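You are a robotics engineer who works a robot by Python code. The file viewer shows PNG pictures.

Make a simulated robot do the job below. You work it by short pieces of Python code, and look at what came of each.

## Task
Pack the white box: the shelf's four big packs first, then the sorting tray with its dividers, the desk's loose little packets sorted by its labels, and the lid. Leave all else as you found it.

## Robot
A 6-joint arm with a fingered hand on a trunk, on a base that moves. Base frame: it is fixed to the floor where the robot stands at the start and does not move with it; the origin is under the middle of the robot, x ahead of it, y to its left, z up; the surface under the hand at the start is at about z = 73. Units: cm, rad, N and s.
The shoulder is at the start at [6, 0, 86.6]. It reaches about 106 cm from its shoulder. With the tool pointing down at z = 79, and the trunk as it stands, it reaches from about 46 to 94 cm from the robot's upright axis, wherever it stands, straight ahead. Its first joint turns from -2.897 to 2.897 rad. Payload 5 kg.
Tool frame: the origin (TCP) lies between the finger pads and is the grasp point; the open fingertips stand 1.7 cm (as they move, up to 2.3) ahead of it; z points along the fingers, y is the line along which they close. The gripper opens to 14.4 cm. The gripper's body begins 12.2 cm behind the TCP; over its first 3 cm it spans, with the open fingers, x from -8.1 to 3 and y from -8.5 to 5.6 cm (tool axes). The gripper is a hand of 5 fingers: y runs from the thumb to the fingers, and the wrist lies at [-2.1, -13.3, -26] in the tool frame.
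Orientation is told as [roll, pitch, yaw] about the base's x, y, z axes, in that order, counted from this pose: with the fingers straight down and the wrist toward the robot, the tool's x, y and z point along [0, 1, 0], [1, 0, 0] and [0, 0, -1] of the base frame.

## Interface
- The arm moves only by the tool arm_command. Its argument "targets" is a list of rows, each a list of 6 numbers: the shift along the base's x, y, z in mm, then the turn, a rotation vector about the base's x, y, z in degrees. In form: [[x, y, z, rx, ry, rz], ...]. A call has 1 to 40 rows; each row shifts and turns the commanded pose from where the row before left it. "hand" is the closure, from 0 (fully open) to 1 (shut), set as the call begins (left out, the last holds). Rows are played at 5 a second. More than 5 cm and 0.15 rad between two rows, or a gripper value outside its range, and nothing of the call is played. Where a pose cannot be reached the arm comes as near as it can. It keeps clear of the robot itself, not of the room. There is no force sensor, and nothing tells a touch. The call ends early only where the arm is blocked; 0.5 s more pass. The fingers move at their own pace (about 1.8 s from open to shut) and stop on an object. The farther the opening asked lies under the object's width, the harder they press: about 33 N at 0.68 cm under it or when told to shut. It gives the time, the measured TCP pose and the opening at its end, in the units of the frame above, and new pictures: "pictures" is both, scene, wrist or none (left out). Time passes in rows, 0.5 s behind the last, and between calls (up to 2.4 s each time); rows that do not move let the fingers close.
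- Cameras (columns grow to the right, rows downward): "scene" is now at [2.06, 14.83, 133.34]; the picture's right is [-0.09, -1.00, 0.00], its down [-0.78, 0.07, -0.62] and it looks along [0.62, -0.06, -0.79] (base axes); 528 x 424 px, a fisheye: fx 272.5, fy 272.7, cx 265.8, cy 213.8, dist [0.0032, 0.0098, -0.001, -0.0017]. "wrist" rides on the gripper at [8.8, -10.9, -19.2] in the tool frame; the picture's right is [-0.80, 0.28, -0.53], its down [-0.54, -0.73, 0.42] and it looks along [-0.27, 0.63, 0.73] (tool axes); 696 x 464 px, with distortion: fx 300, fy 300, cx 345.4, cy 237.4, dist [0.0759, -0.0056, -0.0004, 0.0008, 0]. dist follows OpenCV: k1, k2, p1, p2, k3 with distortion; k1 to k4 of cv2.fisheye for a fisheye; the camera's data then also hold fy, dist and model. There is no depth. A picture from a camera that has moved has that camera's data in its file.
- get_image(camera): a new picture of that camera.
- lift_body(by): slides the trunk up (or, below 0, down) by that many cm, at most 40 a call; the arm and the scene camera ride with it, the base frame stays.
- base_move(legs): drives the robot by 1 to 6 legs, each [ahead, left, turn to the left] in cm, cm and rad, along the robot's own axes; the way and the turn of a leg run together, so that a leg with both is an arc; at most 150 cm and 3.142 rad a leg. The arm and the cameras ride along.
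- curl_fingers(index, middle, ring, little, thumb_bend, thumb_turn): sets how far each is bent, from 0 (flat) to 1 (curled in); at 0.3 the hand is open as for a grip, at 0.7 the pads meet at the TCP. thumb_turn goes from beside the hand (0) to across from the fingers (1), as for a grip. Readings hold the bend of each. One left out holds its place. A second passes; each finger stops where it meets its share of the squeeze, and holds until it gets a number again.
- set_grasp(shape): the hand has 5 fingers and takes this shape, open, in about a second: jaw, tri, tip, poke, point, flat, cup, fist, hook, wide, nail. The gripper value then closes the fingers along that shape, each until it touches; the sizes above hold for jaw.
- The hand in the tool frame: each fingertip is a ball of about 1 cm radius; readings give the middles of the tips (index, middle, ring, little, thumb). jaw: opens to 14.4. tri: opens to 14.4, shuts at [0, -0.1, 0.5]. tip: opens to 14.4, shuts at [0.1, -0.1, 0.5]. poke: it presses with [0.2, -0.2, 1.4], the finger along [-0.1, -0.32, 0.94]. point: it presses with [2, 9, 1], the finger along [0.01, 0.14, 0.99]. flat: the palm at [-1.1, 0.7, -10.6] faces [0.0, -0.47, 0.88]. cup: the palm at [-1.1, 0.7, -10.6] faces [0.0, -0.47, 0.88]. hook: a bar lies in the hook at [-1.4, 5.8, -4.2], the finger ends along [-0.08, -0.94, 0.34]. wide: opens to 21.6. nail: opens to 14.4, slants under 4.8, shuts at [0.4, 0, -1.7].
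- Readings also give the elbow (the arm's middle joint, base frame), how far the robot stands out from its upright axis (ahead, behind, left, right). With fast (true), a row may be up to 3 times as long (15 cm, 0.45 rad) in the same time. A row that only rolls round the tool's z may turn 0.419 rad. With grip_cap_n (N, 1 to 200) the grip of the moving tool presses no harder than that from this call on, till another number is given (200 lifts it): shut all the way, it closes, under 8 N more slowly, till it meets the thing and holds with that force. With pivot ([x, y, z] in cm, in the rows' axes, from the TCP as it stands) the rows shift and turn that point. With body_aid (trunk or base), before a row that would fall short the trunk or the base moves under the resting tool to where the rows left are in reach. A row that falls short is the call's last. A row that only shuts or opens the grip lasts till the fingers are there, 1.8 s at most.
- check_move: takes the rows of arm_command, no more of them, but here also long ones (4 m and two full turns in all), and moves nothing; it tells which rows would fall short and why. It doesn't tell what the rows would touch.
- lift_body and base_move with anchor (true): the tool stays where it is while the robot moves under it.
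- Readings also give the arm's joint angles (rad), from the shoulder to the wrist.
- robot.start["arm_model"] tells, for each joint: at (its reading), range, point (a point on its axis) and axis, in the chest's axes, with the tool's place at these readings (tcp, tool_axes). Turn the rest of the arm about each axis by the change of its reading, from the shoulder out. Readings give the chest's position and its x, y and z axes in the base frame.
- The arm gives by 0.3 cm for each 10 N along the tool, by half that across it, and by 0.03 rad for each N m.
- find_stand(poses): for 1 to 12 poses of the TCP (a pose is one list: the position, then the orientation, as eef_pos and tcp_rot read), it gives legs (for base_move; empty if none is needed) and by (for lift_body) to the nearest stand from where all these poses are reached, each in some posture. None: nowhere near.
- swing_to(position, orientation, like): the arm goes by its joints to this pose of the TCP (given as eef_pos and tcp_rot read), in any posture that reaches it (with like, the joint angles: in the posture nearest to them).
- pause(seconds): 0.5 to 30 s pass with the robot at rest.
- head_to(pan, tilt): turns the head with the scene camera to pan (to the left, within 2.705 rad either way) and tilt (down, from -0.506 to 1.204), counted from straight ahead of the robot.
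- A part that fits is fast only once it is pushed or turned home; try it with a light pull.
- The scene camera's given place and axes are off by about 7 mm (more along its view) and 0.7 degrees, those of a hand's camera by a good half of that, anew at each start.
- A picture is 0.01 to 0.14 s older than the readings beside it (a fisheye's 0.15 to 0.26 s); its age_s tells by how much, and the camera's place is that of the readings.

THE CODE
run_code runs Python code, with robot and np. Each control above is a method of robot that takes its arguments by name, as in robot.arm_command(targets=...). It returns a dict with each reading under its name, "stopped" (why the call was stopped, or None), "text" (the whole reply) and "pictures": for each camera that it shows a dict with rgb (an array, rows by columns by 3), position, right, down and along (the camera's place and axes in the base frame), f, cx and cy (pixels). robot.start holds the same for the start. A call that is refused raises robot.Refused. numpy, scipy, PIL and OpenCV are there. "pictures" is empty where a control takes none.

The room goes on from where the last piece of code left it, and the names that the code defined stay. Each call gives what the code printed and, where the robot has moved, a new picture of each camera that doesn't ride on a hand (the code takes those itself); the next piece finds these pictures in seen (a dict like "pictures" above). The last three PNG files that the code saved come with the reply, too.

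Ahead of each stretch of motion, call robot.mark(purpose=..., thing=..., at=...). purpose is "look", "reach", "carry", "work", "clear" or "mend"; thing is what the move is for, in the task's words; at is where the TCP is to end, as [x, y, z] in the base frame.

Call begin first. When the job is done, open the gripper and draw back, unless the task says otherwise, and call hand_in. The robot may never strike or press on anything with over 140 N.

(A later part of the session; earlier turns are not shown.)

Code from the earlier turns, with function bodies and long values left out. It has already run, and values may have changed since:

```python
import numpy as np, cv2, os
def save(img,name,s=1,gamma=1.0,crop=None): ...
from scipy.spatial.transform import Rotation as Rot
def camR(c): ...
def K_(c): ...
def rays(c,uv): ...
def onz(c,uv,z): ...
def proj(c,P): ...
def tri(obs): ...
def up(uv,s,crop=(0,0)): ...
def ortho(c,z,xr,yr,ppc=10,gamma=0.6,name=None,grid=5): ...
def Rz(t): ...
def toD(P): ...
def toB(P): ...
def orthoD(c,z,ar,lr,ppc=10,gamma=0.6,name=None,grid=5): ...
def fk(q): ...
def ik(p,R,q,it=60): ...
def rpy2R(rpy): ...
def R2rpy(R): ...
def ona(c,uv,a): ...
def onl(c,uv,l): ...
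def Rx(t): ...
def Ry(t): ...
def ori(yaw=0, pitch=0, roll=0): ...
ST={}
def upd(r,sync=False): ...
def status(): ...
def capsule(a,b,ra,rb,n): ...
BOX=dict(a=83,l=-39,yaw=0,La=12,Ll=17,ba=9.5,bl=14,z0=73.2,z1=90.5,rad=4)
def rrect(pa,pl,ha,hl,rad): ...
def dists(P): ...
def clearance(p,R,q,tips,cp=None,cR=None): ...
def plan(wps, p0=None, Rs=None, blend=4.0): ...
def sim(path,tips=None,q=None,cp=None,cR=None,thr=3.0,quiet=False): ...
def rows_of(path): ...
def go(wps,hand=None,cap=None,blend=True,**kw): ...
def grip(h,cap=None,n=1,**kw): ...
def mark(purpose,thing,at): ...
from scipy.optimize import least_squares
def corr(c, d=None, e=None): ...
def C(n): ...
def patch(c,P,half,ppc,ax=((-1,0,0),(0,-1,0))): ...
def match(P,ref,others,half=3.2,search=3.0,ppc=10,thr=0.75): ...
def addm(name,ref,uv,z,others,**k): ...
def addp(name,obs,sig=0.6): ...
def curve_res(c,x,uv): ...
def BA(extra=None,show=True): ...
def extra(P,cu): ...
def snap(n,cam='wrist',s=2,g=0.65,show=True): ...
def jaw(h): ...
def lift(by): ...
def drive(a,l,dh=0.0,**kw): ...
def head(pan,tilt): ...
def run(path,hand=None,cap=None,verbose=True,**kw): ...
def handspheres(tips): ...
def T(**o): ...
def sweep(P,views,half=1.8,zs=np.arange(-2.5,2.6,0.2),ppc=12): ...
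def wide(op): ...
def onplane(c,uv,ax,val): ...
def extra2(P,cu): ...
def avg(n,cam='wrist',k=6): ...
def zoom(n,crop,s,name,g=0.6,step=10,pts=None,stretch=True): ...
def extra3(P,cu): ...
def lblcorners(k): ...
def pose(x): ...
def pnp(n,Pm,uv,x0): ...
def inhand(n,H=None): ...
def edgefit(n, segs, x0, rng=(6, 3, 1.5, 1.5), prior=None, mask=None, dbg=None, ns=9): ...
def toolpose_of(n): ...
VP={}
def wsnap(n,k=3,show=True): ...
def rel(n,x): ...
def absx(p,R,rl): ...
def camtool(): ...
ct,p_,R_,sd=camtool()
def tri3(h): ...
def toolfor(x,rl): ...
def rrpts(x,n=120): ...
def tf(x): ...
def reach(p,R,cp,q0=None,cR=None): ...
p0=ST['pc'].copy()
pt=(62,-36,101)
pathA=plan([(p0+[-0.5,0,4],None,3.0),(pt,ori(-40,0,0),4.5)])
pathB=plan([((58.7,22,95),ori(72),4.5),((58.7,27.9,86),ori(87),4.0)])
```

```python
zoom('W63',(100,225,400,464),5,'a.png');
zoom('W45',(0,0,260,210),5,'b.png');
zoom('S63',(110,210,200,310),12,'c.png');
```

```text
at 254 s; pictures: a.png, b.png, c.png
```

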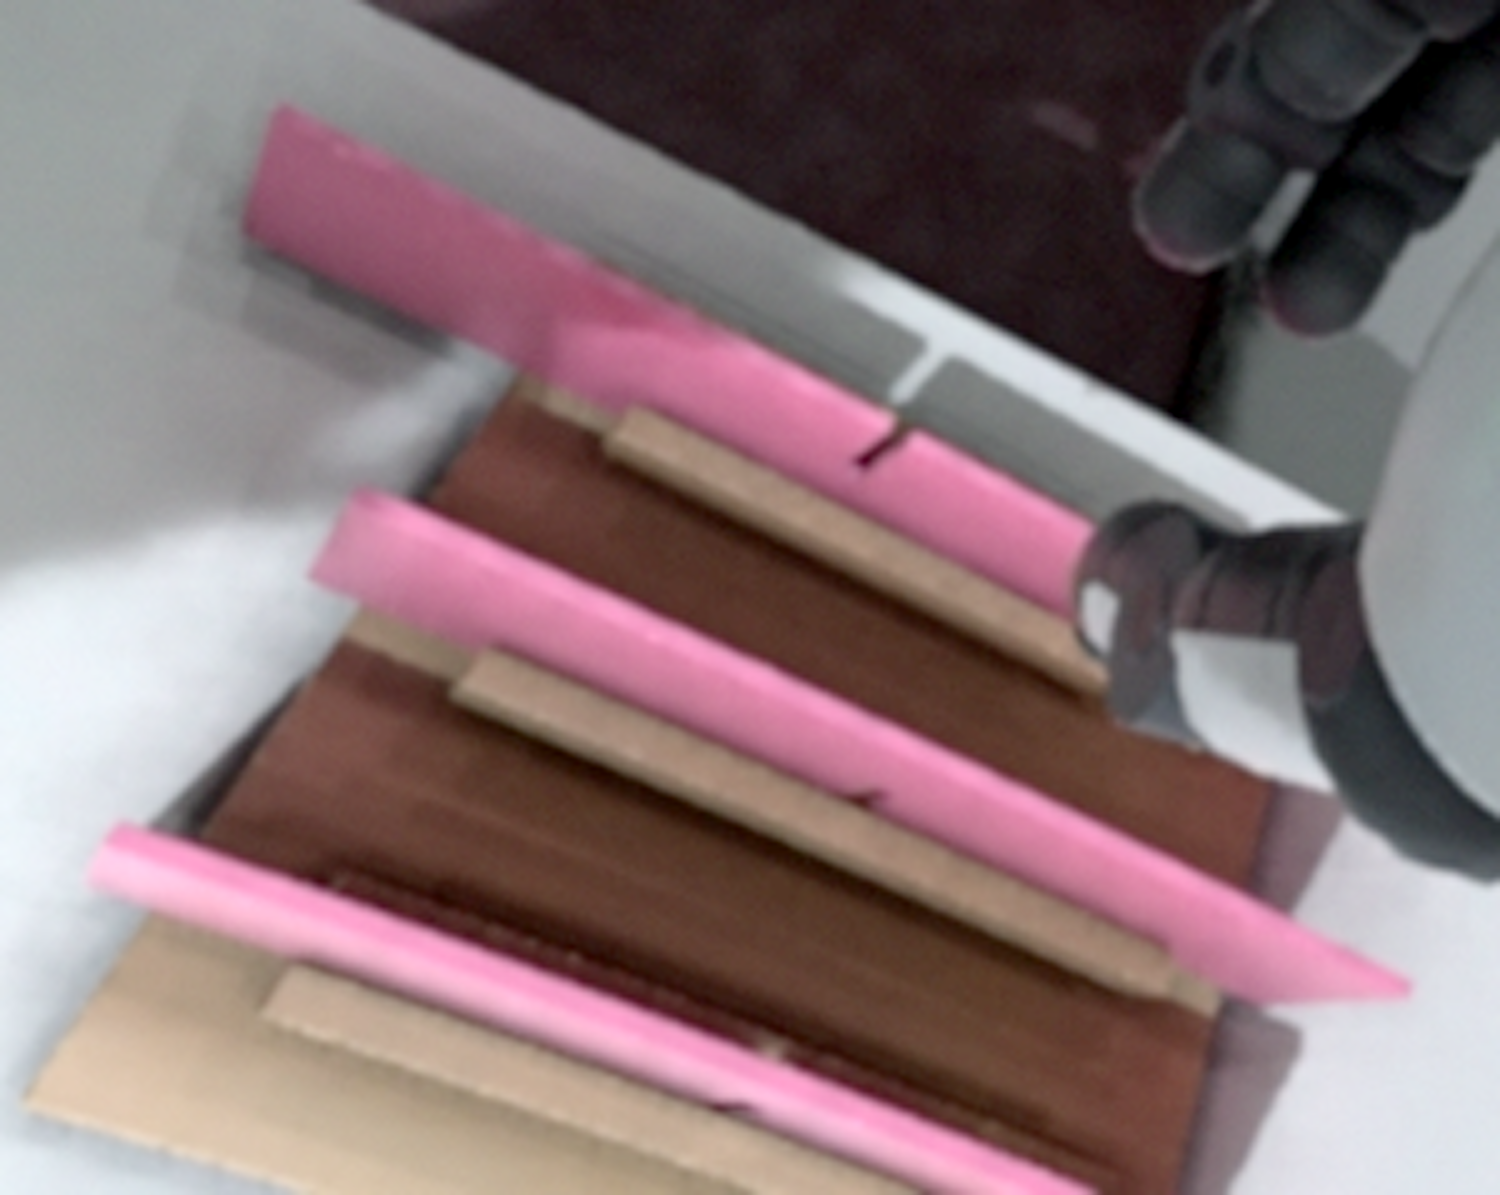

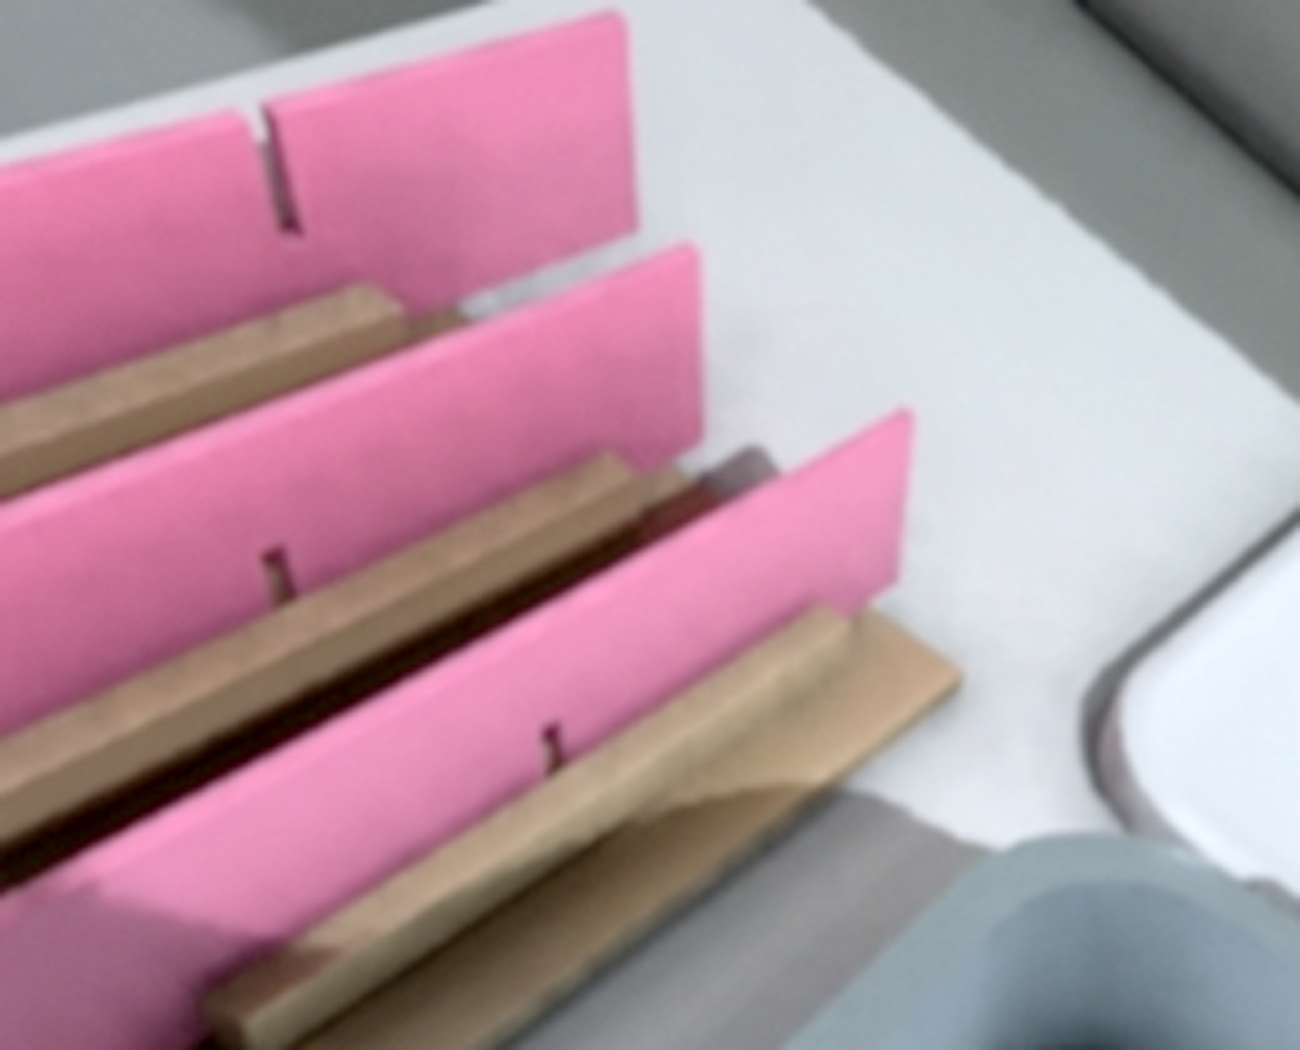

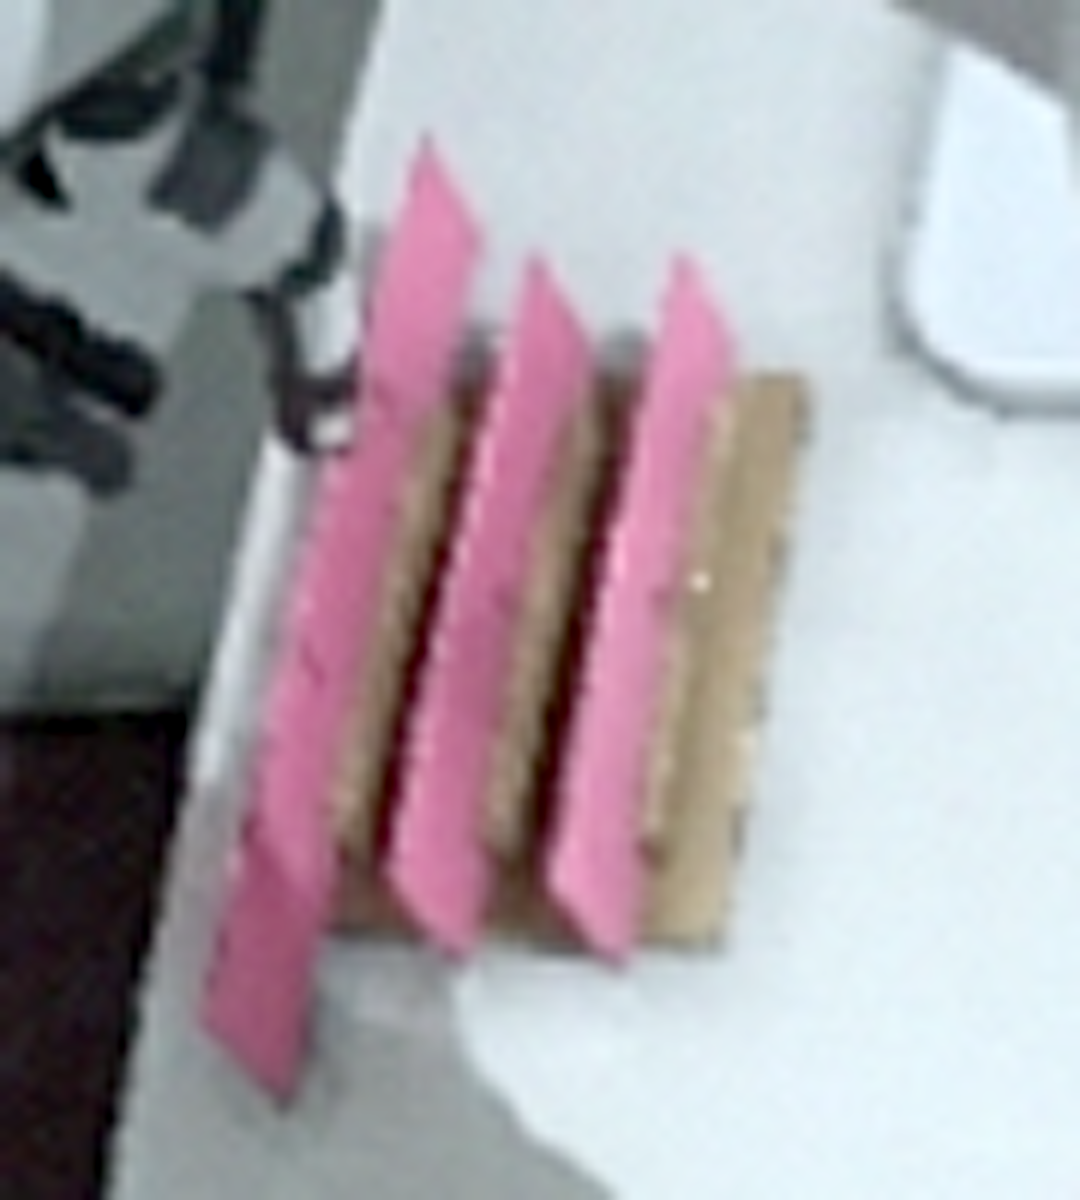

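```python
a=lambda u,v: up((u,v),5,(100,225)); b=lambda u,v: up((u,v),5); s=lambda u,v: up((u,v),12,(110,210))
print('d1 far top',T(W63=a(1412,985),W45=b(697,243)))
print('d1 far bot',T(W63=a(1262,1004),W45=b(705,442)))
print('d1 notch',T(W63=a(872,795),W45=b(274,549)))
print('d2 notch',T(W63=a(738,1104),W45=b(551,726)))
print('d2 near top',T(W63=a(115,828),W50=up((10,184),2)), T(W63=a(115,828),S63=s(548,880)))
print('d2 near bot',T(W63=a(88,880),W50=up((62,284),2)), T(W63=a(88,880),S63=s(622,968)))
print('d1 near top',T(W63=a(358,490),S63=s(385,872)),'bot',T(W63=a(308,572),S63=s(462,968)))
print('L near top',T(W63=a(280,105),S63=s(200,1020)),'bot',T(W63=a(244,228),S63=s(287,1108)))
print('L far top',T(W45=b(622,10),S63=s(425,128)),'bot',T(W45=b(639,230),S63=s(487,243)))
for z in (79.2,79.4):
    print(z,onz(C('W63'),np.array([a(280,105),a(900,420),a(1090,528),a(358,490),a(1412,985),a(115,828)]),z).round(2).tolist())
    print(z,onz(C('W45'),np.array([b(622,10),b(252,106),b(0,170),b(697,243),b(912,408)]),z).round(2).tolist())
```

```text
d1 far top (array([68.05, 22.71, 79.7 ]), np.float64(0.0))
d1 far bot (array([67.9 , 22.3 , 75.21]), np.float64(0.5))
d1 notch (array([58.08, 22.58, 77.82]), np.float64(0.5))
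d2 notch (array([57.88, 18.34, 77.73]), np.float64(0.5))
d2 near top (array([48.55, 19.19, 79.27]), np.float64(2.5)) (array([48.59, 19.18, 79.64]), np.float64(1.5))
d2 near bot (array([48.55, 18.77, 74.69]), np.float64(1.4)) (array([48.54, 18.82, 74.74]), np.float64(1.8))
d1 near top (array([48.76, 23.54, 79.78]), np.float64(1.6)) bot (array([48.69, 23.4 , 74.47]), np.float64(2.1))
L near top (array([44.81, 28.25, 79.34]), np.float64(1.3)) bot (array([44.71, 28.08, 74.13]), np.float64(1.2))
L far top (array([73.61, 27.68, 78.74]), np.float64(1.7)) bot (array([71.98, 26.42, 75.3 ]), np.float64(0.4))
79.2 [[44.82, 28.19, 79.2], [55.72, 27.87, 79.2], [59.83, 27.6, 79.2], [48.79, 23.57, 79.2], [68.43, 22.81, 79.2], [48.63, 19.13, 79.2]]
79.2 [[72.93, 27.38, 79.2], [64.71, 27.74, 79.2], [60.56, 27.89, 79.2], [68.58, 23.05, 79.2], [68.39, 18.61, 79.2]]
79.4 [[44.85, 28.11, 79.4], [55.67, 27.79, 79.4], [59.75, 27.53, 79.4], [48.8, 23.53, 79.4], [68.28, 22.77, 79.4], [48.64, 19.12, 79.4]]
79.4 [[72.68, 27.21, 79.4], [64.53, 27.57, 79.4], [60.41, 27.72, 79.4], [68.36, 22.92, 79.4], [68.18, 18.51, 79.4]]
at 254 s; pictures: none, as the robot has not moved
```

```python
G=np.array([58.7,27.47,78.5]); RG_=ori(87.8)
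path=plan([((58.7,27.47,82),RG_,2.0),(G,None,1.4)])
sim(path,tips=tri3(0.87))
mark('reach','long divider',G)
run(path,hand=0.868)
wsnap('W64',show=False); zoom('W64',(100,150,460,464),4,'a.png');
```

```text
rows 7 ikerr 0.00 qend [-1.    0.77  1.39  0.59  0.78 -1.59] margin [1.86 1.29 1.18 2.27 1.98 1.42] maxdq 0.03 min|q6| 0.78
   close: []
t 255.9 stopped None | cmd [58.7  27.47 78.5 ] meas-cmd [-0.02  0.06  0.  ] fk-cmd [ 0.   -0.11  0.13] rot err deg [-0.05  0.06 -0.32]
  open 1.78 tri bend [0.65, 0.64, 0.95, 0.96, 0.65, 1.0] tips [[1.36, 1.94, 0.46], [-1.15, 2.01, 0.56], [-3.55, -0.92, -7.91], [-5.23, -1.21, -8.82], [0.07, -2.09, 0.59]]
  q [-0.998, 0.766, 0.0, 1.395, 0.592, 0.771, -1.581] chest [  6.18 -25.73 101.55] head -0.003
at 256 s; pictures: scene, a.png
```

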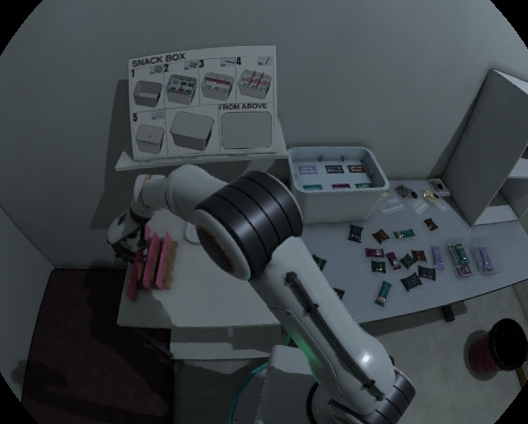

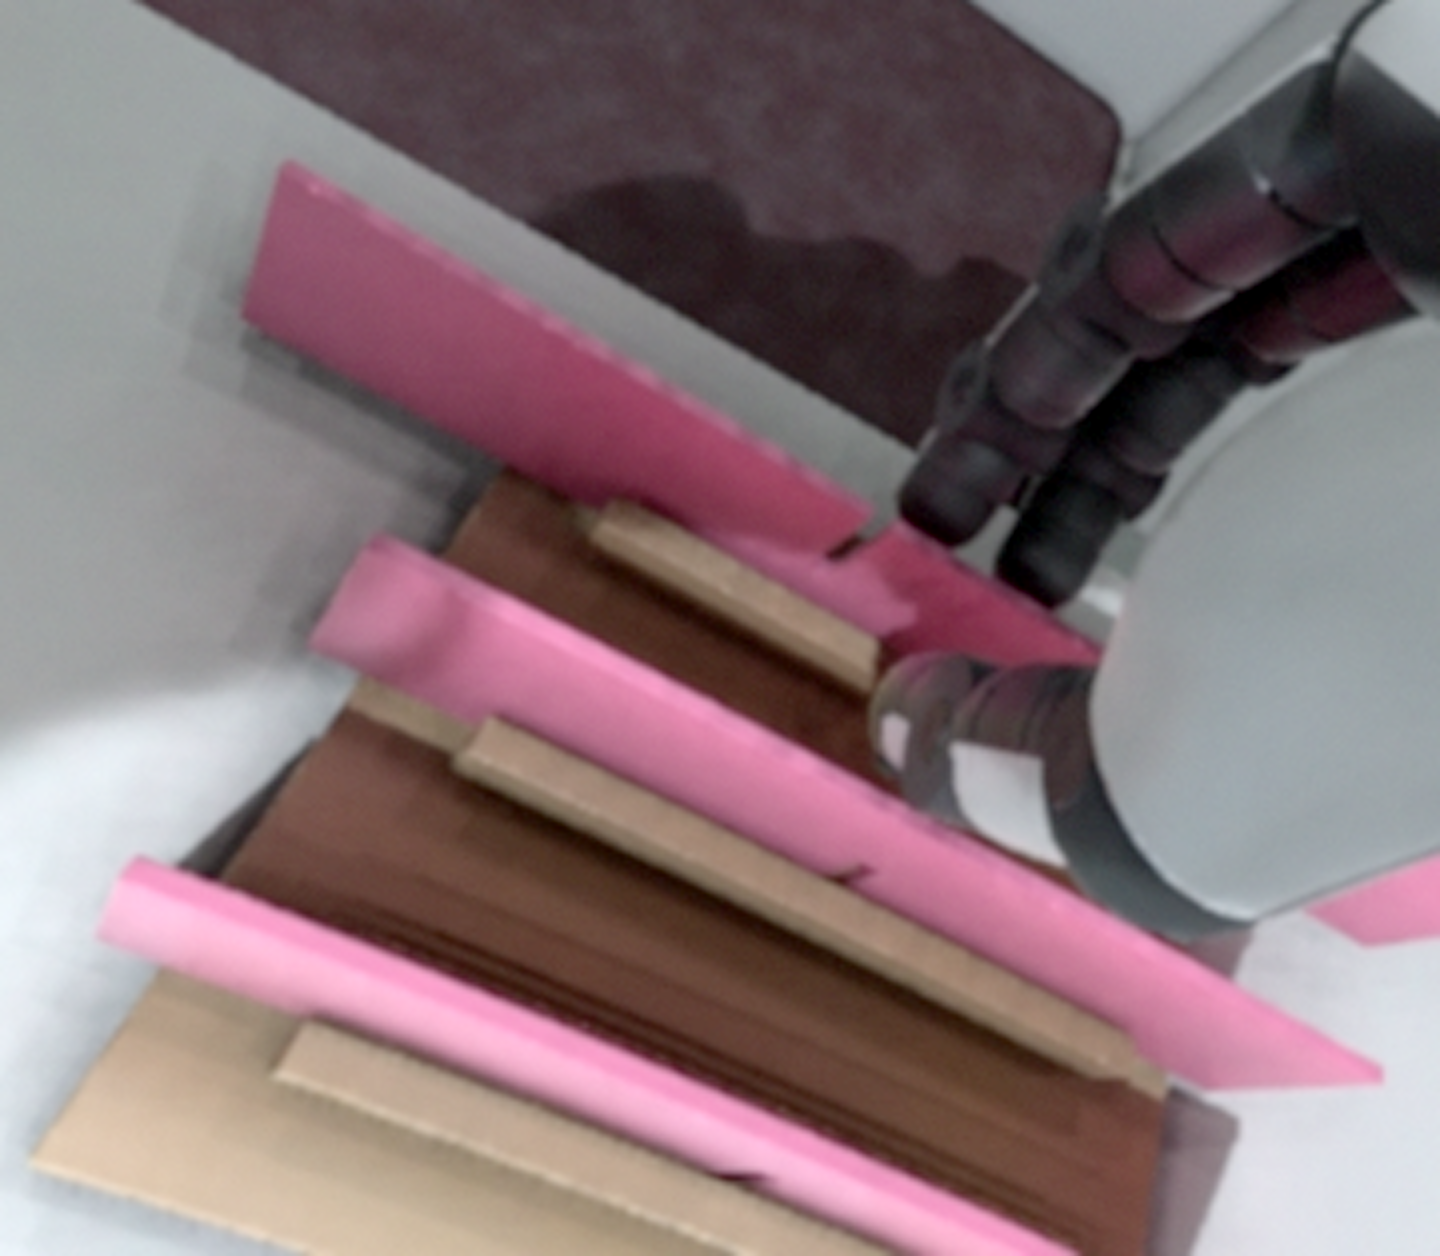

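```python
def pink(rgb):
    f=cv2.GaussianBlur(rgb.astype(np.float32),(0,0),0.5)
    return f[...,0]-f[...,1]
# plate frame: x along its length, y thickness, z up; origin at the middle of the bottom edge
def plate_pts(c,x,L,H,t,bot=None,top=None,ends=(1,1)):
    p,R=pose(x); cc=R.T@(np.array(c['position'])-p); sy=np.sign(cc[1])
    M=[];D=[];N=[]
    for u in np.arange(-0.48,0.481,0.02):
        if top is None or top(u*L): M.append([u,-sy*0.5,1.0]); D.append([1,0,0]); N.append([0,0,1])
        if bot is None or bot(u*L): M.append([u,sy*0.5,0.0]); D.append([1,0,0]); N.append([0,0,-1])
    for e,on in zip((-1,1),ends):
        if not on: continue
        yy=-sy*0.5 if cc[0]*e>L/2 else sy*0.5
        for v in np.linspace(0.15,0.85,8): M.append([e*0.5,yy,v]); D.append([0,0,1]); N.append([e,0,0])
    return np.array(M,float),np.array(D,float),np.array(N,float)
def platefit(views,x0,L,H,t=0.3,free=False,rng=(4,2,1.5),prior=None,dbg=None,opts={},gmin=12):
    x=np.r_[x0,L,H].astype(float)
    for R_ in rng:
        obs=[]
        for n in views:
            c=C(n); im=pink(c['rgb']); h,w=im.shape; M,D,N=plate_pts(c,x,x[6],x[7],t,**opts.get(n,opts.get('all',{})))
            p,R=pose(x); S=np.array([x[6],t,x[7]]); u=proj(c,p+(M*S)@R.T); tt=proj(c,p+(M*S+0.1*D)@R.T)-u; tt/=np.maximum(np.linalg.norm(tt,axis=1)[:,None],1e-9)
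            nn=np.c_[-tt[:,1],tt[:,0]]; o=proj(c,p+(M*S+0.1*N)@R.T)-u; nn*=np.sign((nn*o).sum(1))[:,None]
            ss=np.arange(-R_-1.5,R_+1.51,0.25); Q=(u[:,None]+ss[None,:,None]*nn[:,None]).astype(np.float32)
            I=sum(cv2.remap(im,(Q[...,0]+k*tt[:,None,0]).astype(np.float32),(Q[...,1]+k*tt[:,None,1]).astype(np.float32),cv2.INTER_LINEAR) for k in(-1,0,1))/3
            G=I[:,:-12]-I[:,12:]; sg=ss[6:-6]; j=G.argmax(1); g=G.max(1)
            Wt=np.maximum(G-0.7*g[:,None],0)*(np.abs(sg[None]-sg[j][:,None])<2); off=(Wt*sg).sum(1)/np.maximum(Wt.sum(1),1e-9)
            ok=(g>gmin)&(j>0)&(j<G.shape[1]-1)&(u[:,0]>3)&(u[:,0]<w-4)&(u[:,1]>3)&(u[:,1]<h-4)
            obs.append((c,M[ok],(u+off[:,None]*nn)[ok],nn[ok]))
        def f(y):
            p,R=pose(y); S=np.array([y[6],t,y[7]]); r_=[((proj(c,p+(M*S)@R.T)-E)*nn).sum(1)/0.3 for c,M,E,nn in obs]
            r_.append([(y[6]-L)/(3 if free else 1e-3),(y[7]-H)/(3 if free else 1e-3)])
            if prior: r_.append(prior(y))
            return np.concatenate(r_)
        k=sum(len(o[1]) for o in obs)
        def loss(z):
            r=np.array([z,np.ones_like(z),np.zeros_like(z)]); zz=z[:k]/2.25
            r[0,:k]=2.25*np.log1p(zz); r[1,:k]=1/(1+zz); r[2,:k]=-1/2.25/(1+zz)**2; return r
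        s=least_squares(f,x,loss=loss); x=s.x
    res=s.fun[:k]*0.3
    try: sd=np.sqrt(np.diag(np.linalg.inv(s.jac.T@s.jac)))
    except Exception: sd=None
    if dbg:
        c,M,E,nn=obs[0]; p,R=pose(x); u=proj(c,p+(M*np.array([x[6],t,x[7]]))@R.T)
        x0_,y0_=np.maximum(u.min(0)-25,0).astype(int); x1_,y1_=np.minimum(u.max(0)+25,c['rgb'].shape[1::-1]).astype(int)
        zoom(views[0],(x0_,y0_,x1_,y1_),max(2,int(1400/(x1_-x0_))),dbg,pts=u)
    return x,int((np.abs(res)<0.6).sum()),k,float(np.median(np.abs(res))),sd
oL={'all':dict(bot=lambda s:abs(s)>8.6,top=lambda s:abs(s+3.07)>0.8 and abs(s-5.9)>0.8)}
oL['W64']=dict(bot=lambda s:s<-8.6 or s>11.5,top=lambda s:s<-3.9 or s>11)
oL['W63']=dict(bot=lambda s:s<-8.6,top=lambda s:s<-3.9 or -2.2<s<0.5,ends=(1,0))
xL=platefit(['W64','W63','W45'],[58.7,27.3,74.4,-2,0,-2.2],27.8,5.1,free=True,dbg='a.png',opts=oL); print(xL)
oS={'all':dict(bot=lambda s:abs(s)>8.2)}
x1=platefit(['W64','W63','W45','W47','W50'],[58.5,22.7,74.4,-3,0,-2.2],19.4,5.1,free=True,dbg='b.png',opts=oS); print(x1)
x2=platefit(['W64','W63','W45','W46','W47','W50'],[58.4,18.4,74.4,-3,0,-2.2],19.4,5.1,free=True,dbg='c.png',opts=oS); print(x2)
```

```text
(array([58.43, 27.15, 75.05, -3.62, -1.58, -2.93, 27.06,  4.52]), 97, 115, 0.24553632276948517, array([0.03, 0.02, 0.05, 0.33, 0.17, 0.11, 0.06, 0.04]))
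(array([58.38, 22.84, 74.85, -3.64,  0.12, -2.34, 19.17,  4.48]), 197, 208, 0.14067515747480838, array([0.01, 0.01, 0.04, 0.2 , 0.12, 0.05, 0.02, 0.04]))
(array([58.19, 18.47, 74.87, -3.23,  0.25, -2.33, 19.07,  4.47]), 203, 230, 0.3026461215773157, array([0.02, 0.01, 0.04, 0.17, 0.09, 0.06, 0.03, 0.03]))
at 256 s; pictures: a.png, b.png, c.png
```

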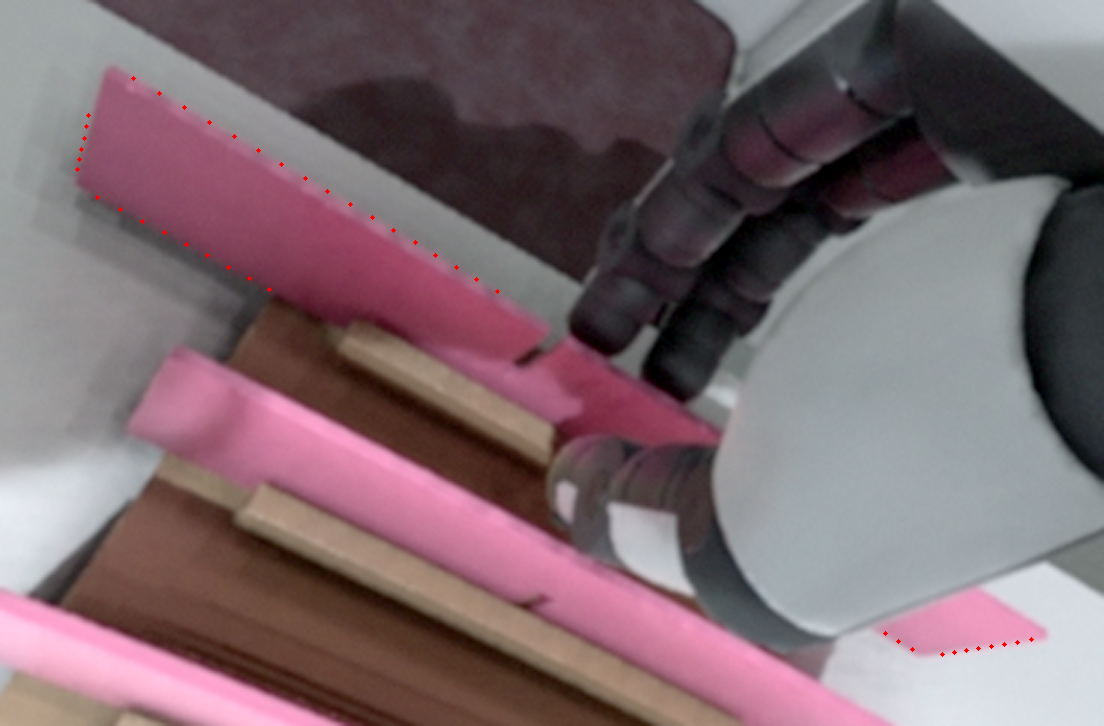

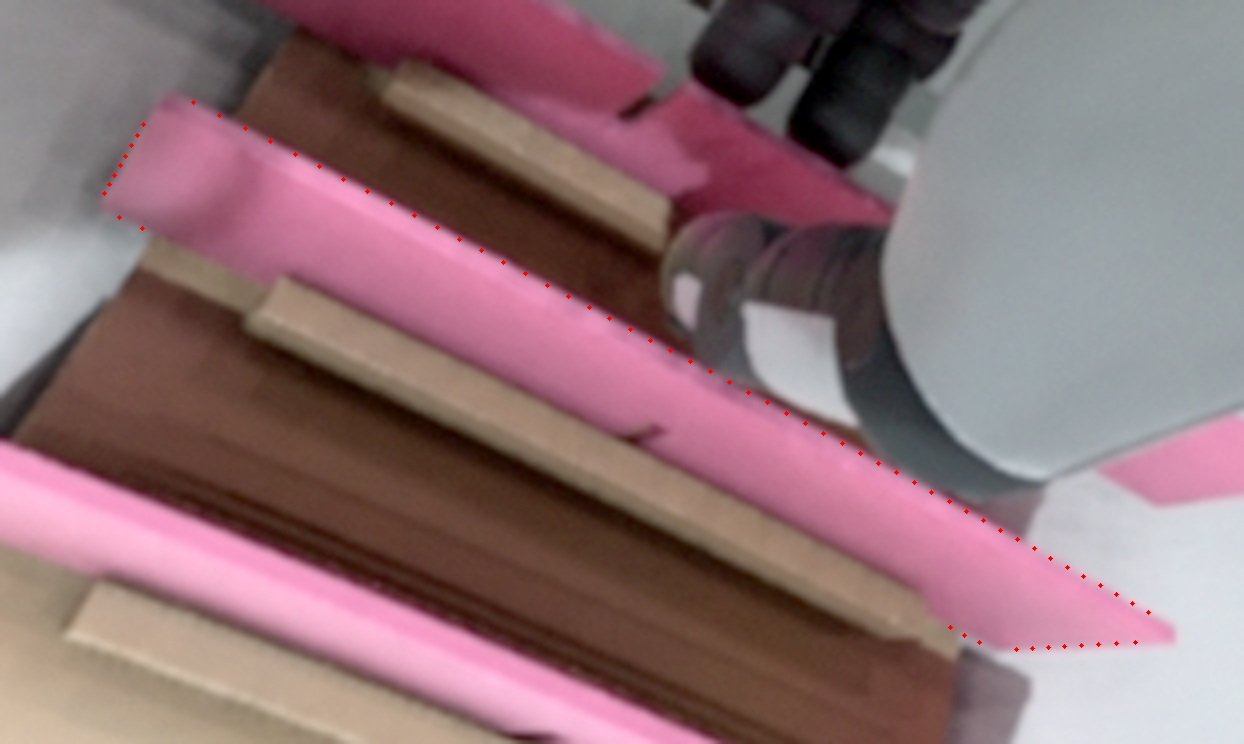

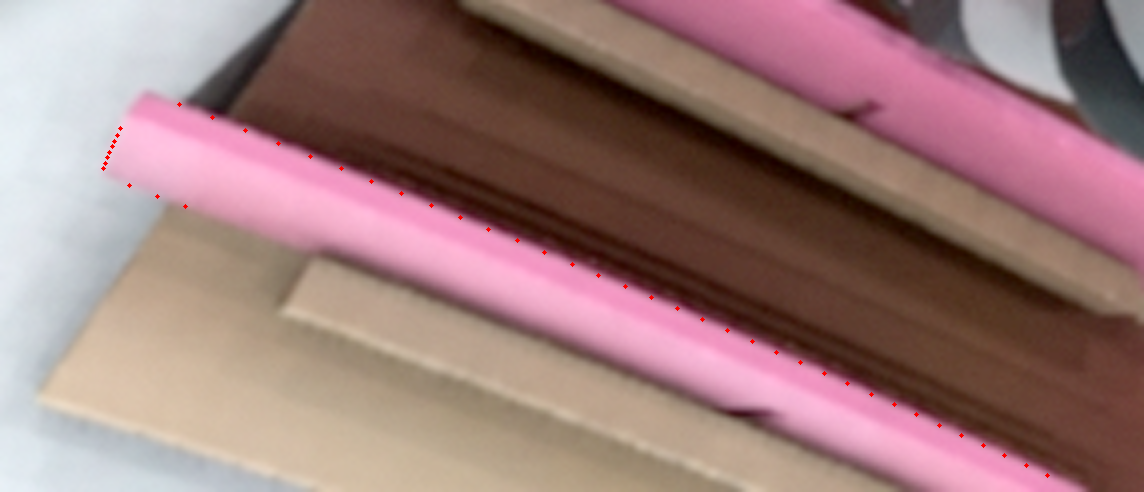

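```python
mark('reach','long divider',G)
grip(1.0,cap=200,n=4)
wsnap('W65',show=False); zoom('W65',(100,150,500,464),3,'a.png');
mark('carry','long divider',G+[0,0,8])
path=plan([(G+[0,0,2.5],None,1.0),(G+[0,0,8],None,3.0)])
run(path)
wsnap('W66',show=False); zoom('W66',(100,150,500,464),3,'b.png');
```

```text
t 258.0 stopped None | cmd [58.7  27.47 78.5 ] meas-cmd [ 0.01  0.04 -0.04] fk-cmd [-0.01 -0.07  0.07] rot err deg [ 0.    0.06 -0.32]
  open 0.02 tri bend [0.7, 0.7, 1.0, 1.0, 0.7, 1.0] tips [[1.18, 0.94, 0.51], [-1.47, 0.94, 0.44], [-3.55, -0.87, -9.19], [-5.2, -0.99, -9.78], [-0.01, -0.85, 0.18]]
  q [-0.998, 0.768, 0.0, 1.393, 0.593, 0.773, -1.583] chest [  6.18 -25.73 101.54] head -0.003
t 260.0 stopped None | cmd [58.7  27.47 86.5 ] meas-cmd [-0.03 -0.03 -0.19] fk-cmd [-0.05 -0.11  0.01] rot err deg [ 0.    0.06 -0.32]
  open 0.02 tri bend [0.7, 0.7, 1.0, 1.0, 0.71, 1.0] tips [[1.22, 0.97, 0.61], [-1.44, 0.81, 0.43], [-3.44, -0.61, -9.25], [-5.24, -0.8, -10.05], [0.07, -0.94, 0.42]]
  q [-0.998, 0.667, 0.0, 1.353, 0.447, 0.897, -1.471] chest [  6.17 -25.74 101.55] head -0.003
at 260 s; pictures: scene, a.png, b.png
```

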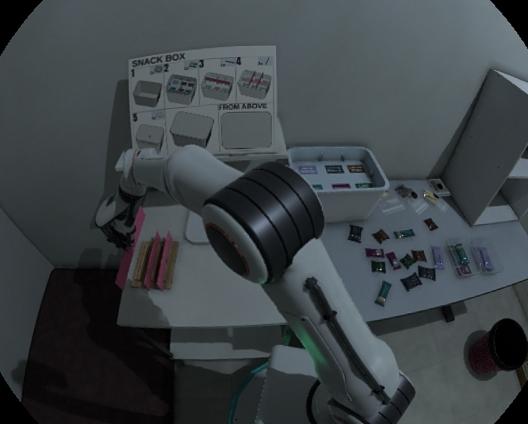

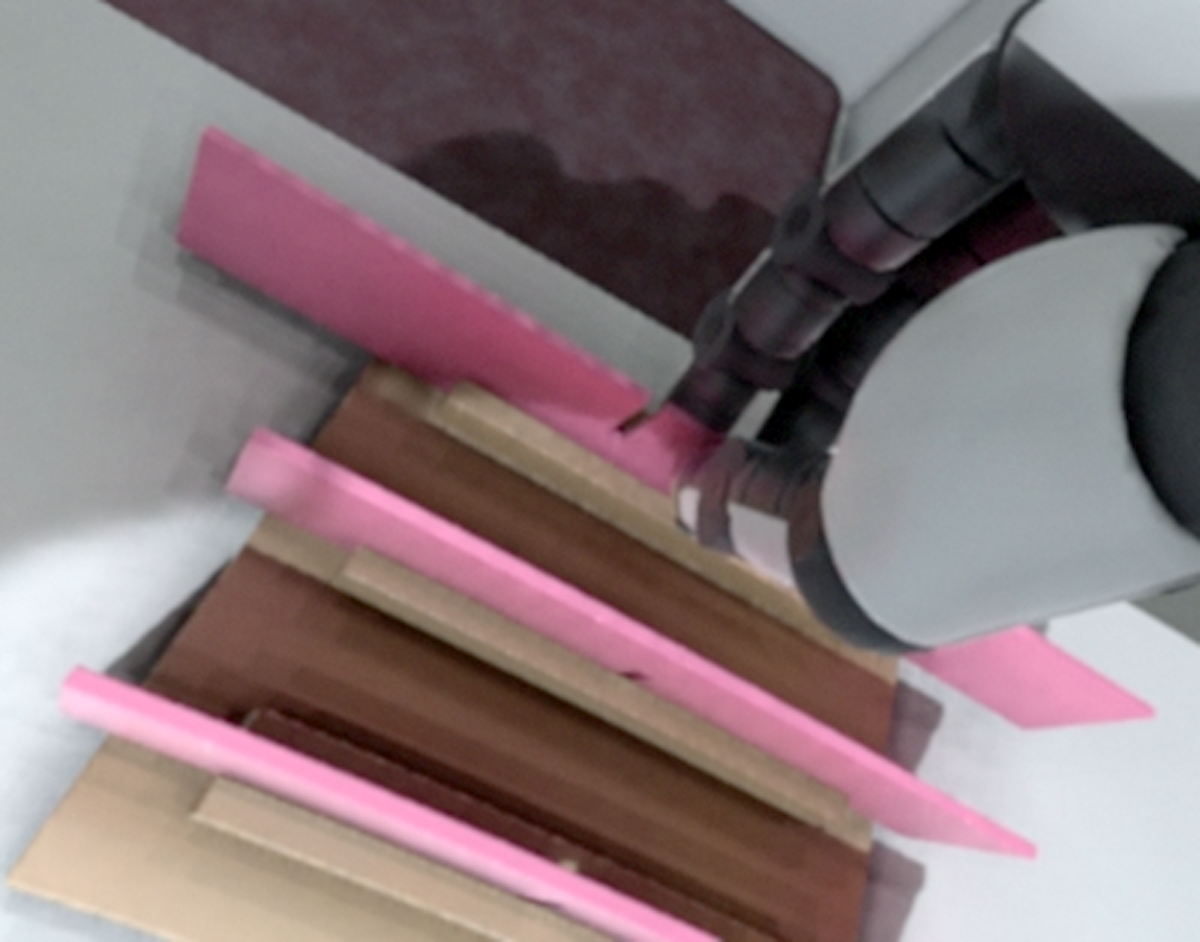

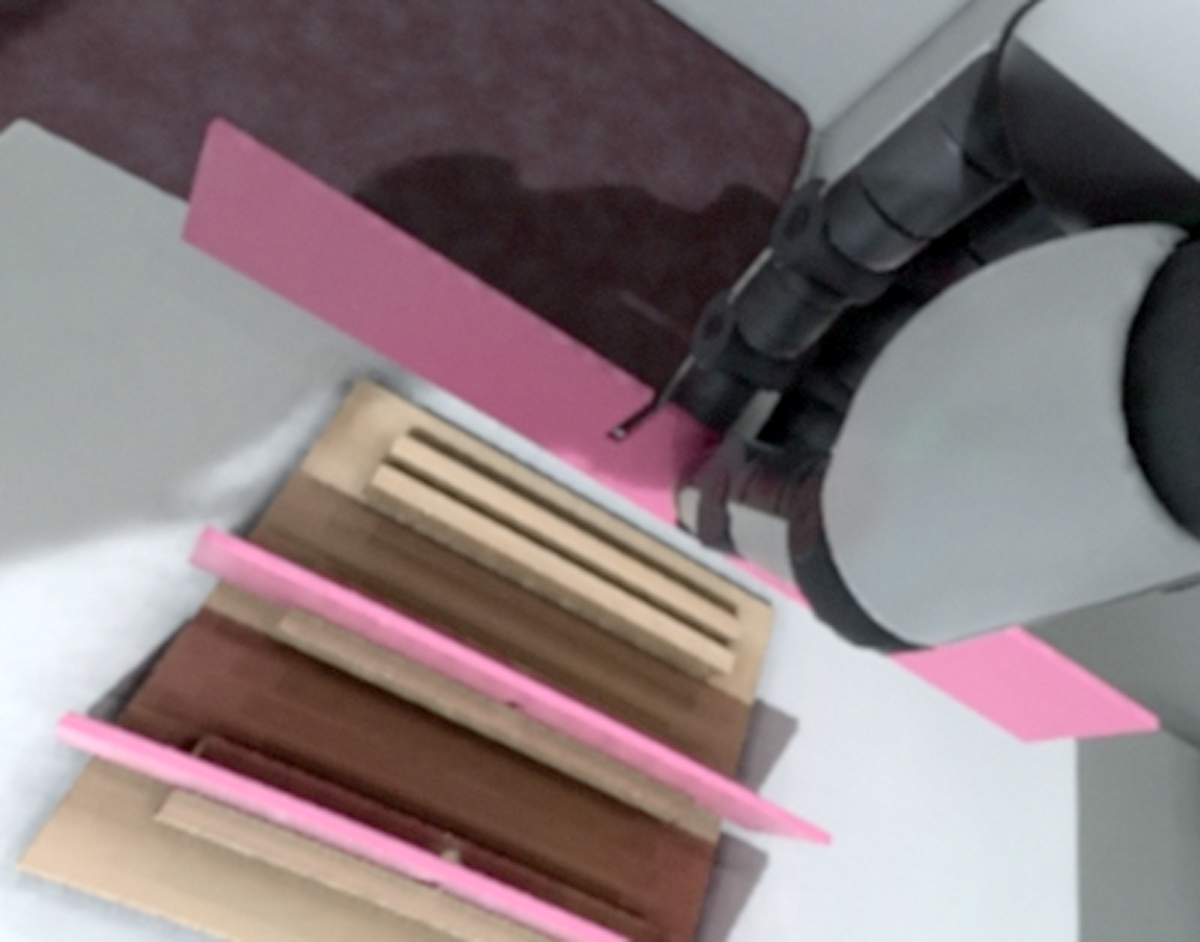

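```python
def inhand_prior(n,y0=0.0,sd=0.02):
    p,R=VP[n]; tp=p+R@np.array([0,y0,0.45])
    def f(y):
        po,Ro=pose(y); return np.array([(Ro.T@(tp-po))[1]/sd])
    return f
oH={'all':dict(bot=lambda s:s<0 or s>9,top=lambda s:s<-3.9 or s>10)}
x66=platefit(['W66'],[58.6,27.3,82.6,-2,0,-3],27.6,4.7,free=True,rng=(8,4,2,1.5),dbg='a.png',opts=oH,prior=inhand_prior('W66')); print(x66)
rlL=rel('W66',x66[0]); print(rlL[0],Rot.from_matrix(rlL[1]).as_euler('xyz',degrees=True))
print(ct)
```

```text
(array([58.61, 27.23, 81.88, -3.09, -0.09, -4.2 , 27.6 ,  4.85]), 63, 63, 0.06774251540711482, array([1.5 , 0.13, 0.14, 1.03, 0.3 , 0.18, 3.  , 0.15]))
[ 0.05 -0.21  4.43] [ 176.91    0.26 -178.33]
{'position': array([  8.76, -10.54, -18.74]), 'right': array([-0.8 ,  0.28, -0.53]), 'down': array([-0.54, -0.73,  0.42]), 'along': array([-0.27,  0.62,  0.73]), 'f': 300.0, 'cx': 345.4, 'cy': 237.4, 'fy': 300.0, 'dist': array([ 0.08, -0.01, -0.  ,  0.  ,  0.  ]), 'model': 'radial', 'age_s': 0.02, 'rgb': array([[[ 52,  55,  57],
        [ 52,  56,  57],
        [ 52,  56,  57],
        ...,
        [ 92,  97,  99],
        [ 94,  98, 100],
        [ 93,  98,  99]],

       [[ 52,  55,  57],
        [ 52,  56,  57],
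        [ 52,  56,  57],
        ...,
        [ 93,  98,  99],
        [ 93,  98,  99],
        [ 93,  98, 100]],

       [[ 52,  55,  57],
        [ 52,  56,  57],
        [ 52,  56,  57],
        ...,
        [ 93,  98,  99],
        [ 93,  98,  99],
        [ 93,  98,  99]],

       ...,

       [[ 45,  48,  47],
        [ 46,  49,  48],
        [ 47,  50,  49],
        ...,
        [ 16,  20,  18],
        [ 16,  20,  18],
        [ 15,  18,  18]],

       [[ 44,  47,  46],
        [ 44,  48,  47],
        [ 45,  48,  47],
        ...,
        [ 16,  20,  18],
        [ 16,  20,  18],
        [ 16,  20,  18]],

       [[ 43,  46,  45],
        [ 43,  46,  45],
        [ 44,  47,  46],
        ...,
        [ 15,  20,  18],
        [ 16,  19,  18],
        [ 16,  20,  18]]], shape=(464, 696, 3), dtype=uint8)}
at 260 s; pictures: a.png
```

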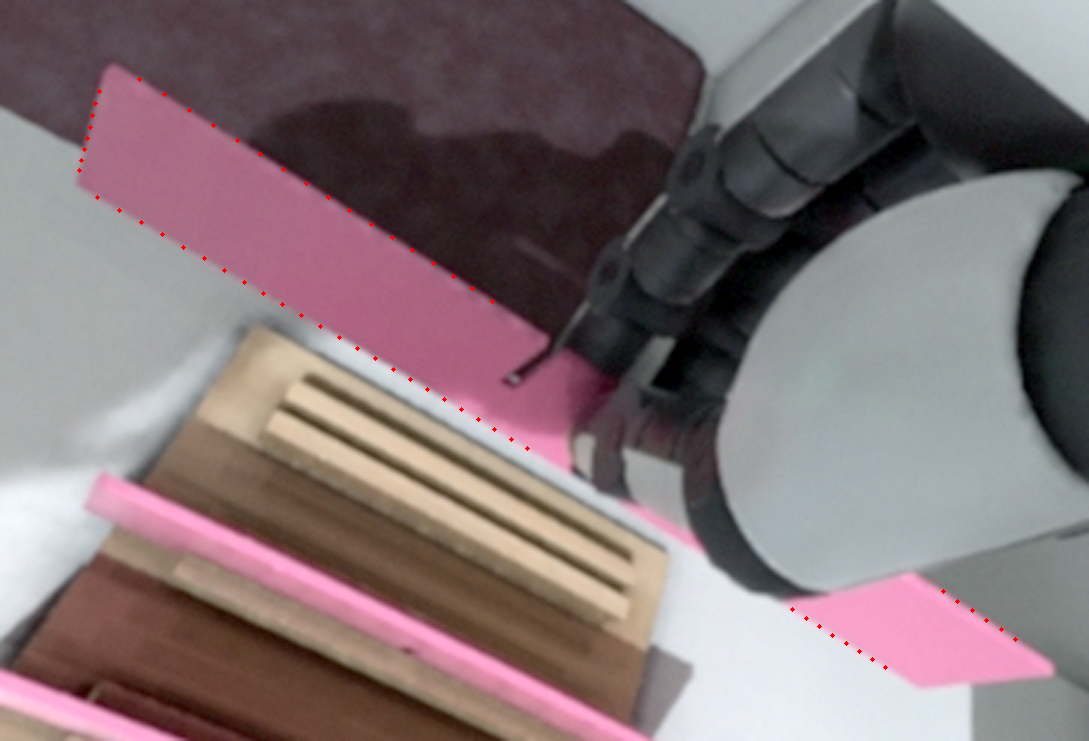

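```python
x0=x66[0].copy(); x0[0]+=0.5
for y0 in (0.0,-0.2,-0.35):
    x66=platefit(['W66'],x0[:6],28.6,4.85,free=True,rng=(8,8,4,2,1.5),dbg='a.png',opts=oH,prior=inhand_prior('W66',y0)); print(x66)
    rlL=rel('W66',x66[0]); print('  ',rlL[0],Rot.from_matrix(rlL[1]).as_euler('xyz',degrees=True))
snap('S66','scene',show=False); zoom('S66',(85,170,200,310),9,'b.png');
```

```text
(array([59.09, 27.21, 81.85, -2.81, -0.02, -4.15, 28.56,  4.89]), 74, 74, 0.06592394698266282, array([0.04, 0.03, 0.07, 0.41, 0.23, 0.13, 0.08, 0.07]))
   [-0.43 -0.21  4.46] [ 177.2     0.18 -178.38]
(array([58.93, 27.04, 82.25, -2.8 , -0.01, -4.14, 28.07,  4.8 ]), 73, 73, 0.06370925977155024, array([0.04, 0.03, 0.07, 0.41, 0.23, 0.13, 0.08, 0.06]))
   [-0.27 -0.38  4.06] [ 177.2     0.17 -178.39]
(array([58.8 , 26.92, 82.55, -2.79, -0.01, -4.14, 27.7 ,  4.73]), 71, 71, 0.06477408631229983, array([0.04, 0.03, 0.06, 0.41, 0.23, 0.13, 0.08, 0.06]))
   [-0.16 -0.52  3.76] [ 177.21    0.17 -178.39]
at 260 s; pictures: a.png, b.png
```

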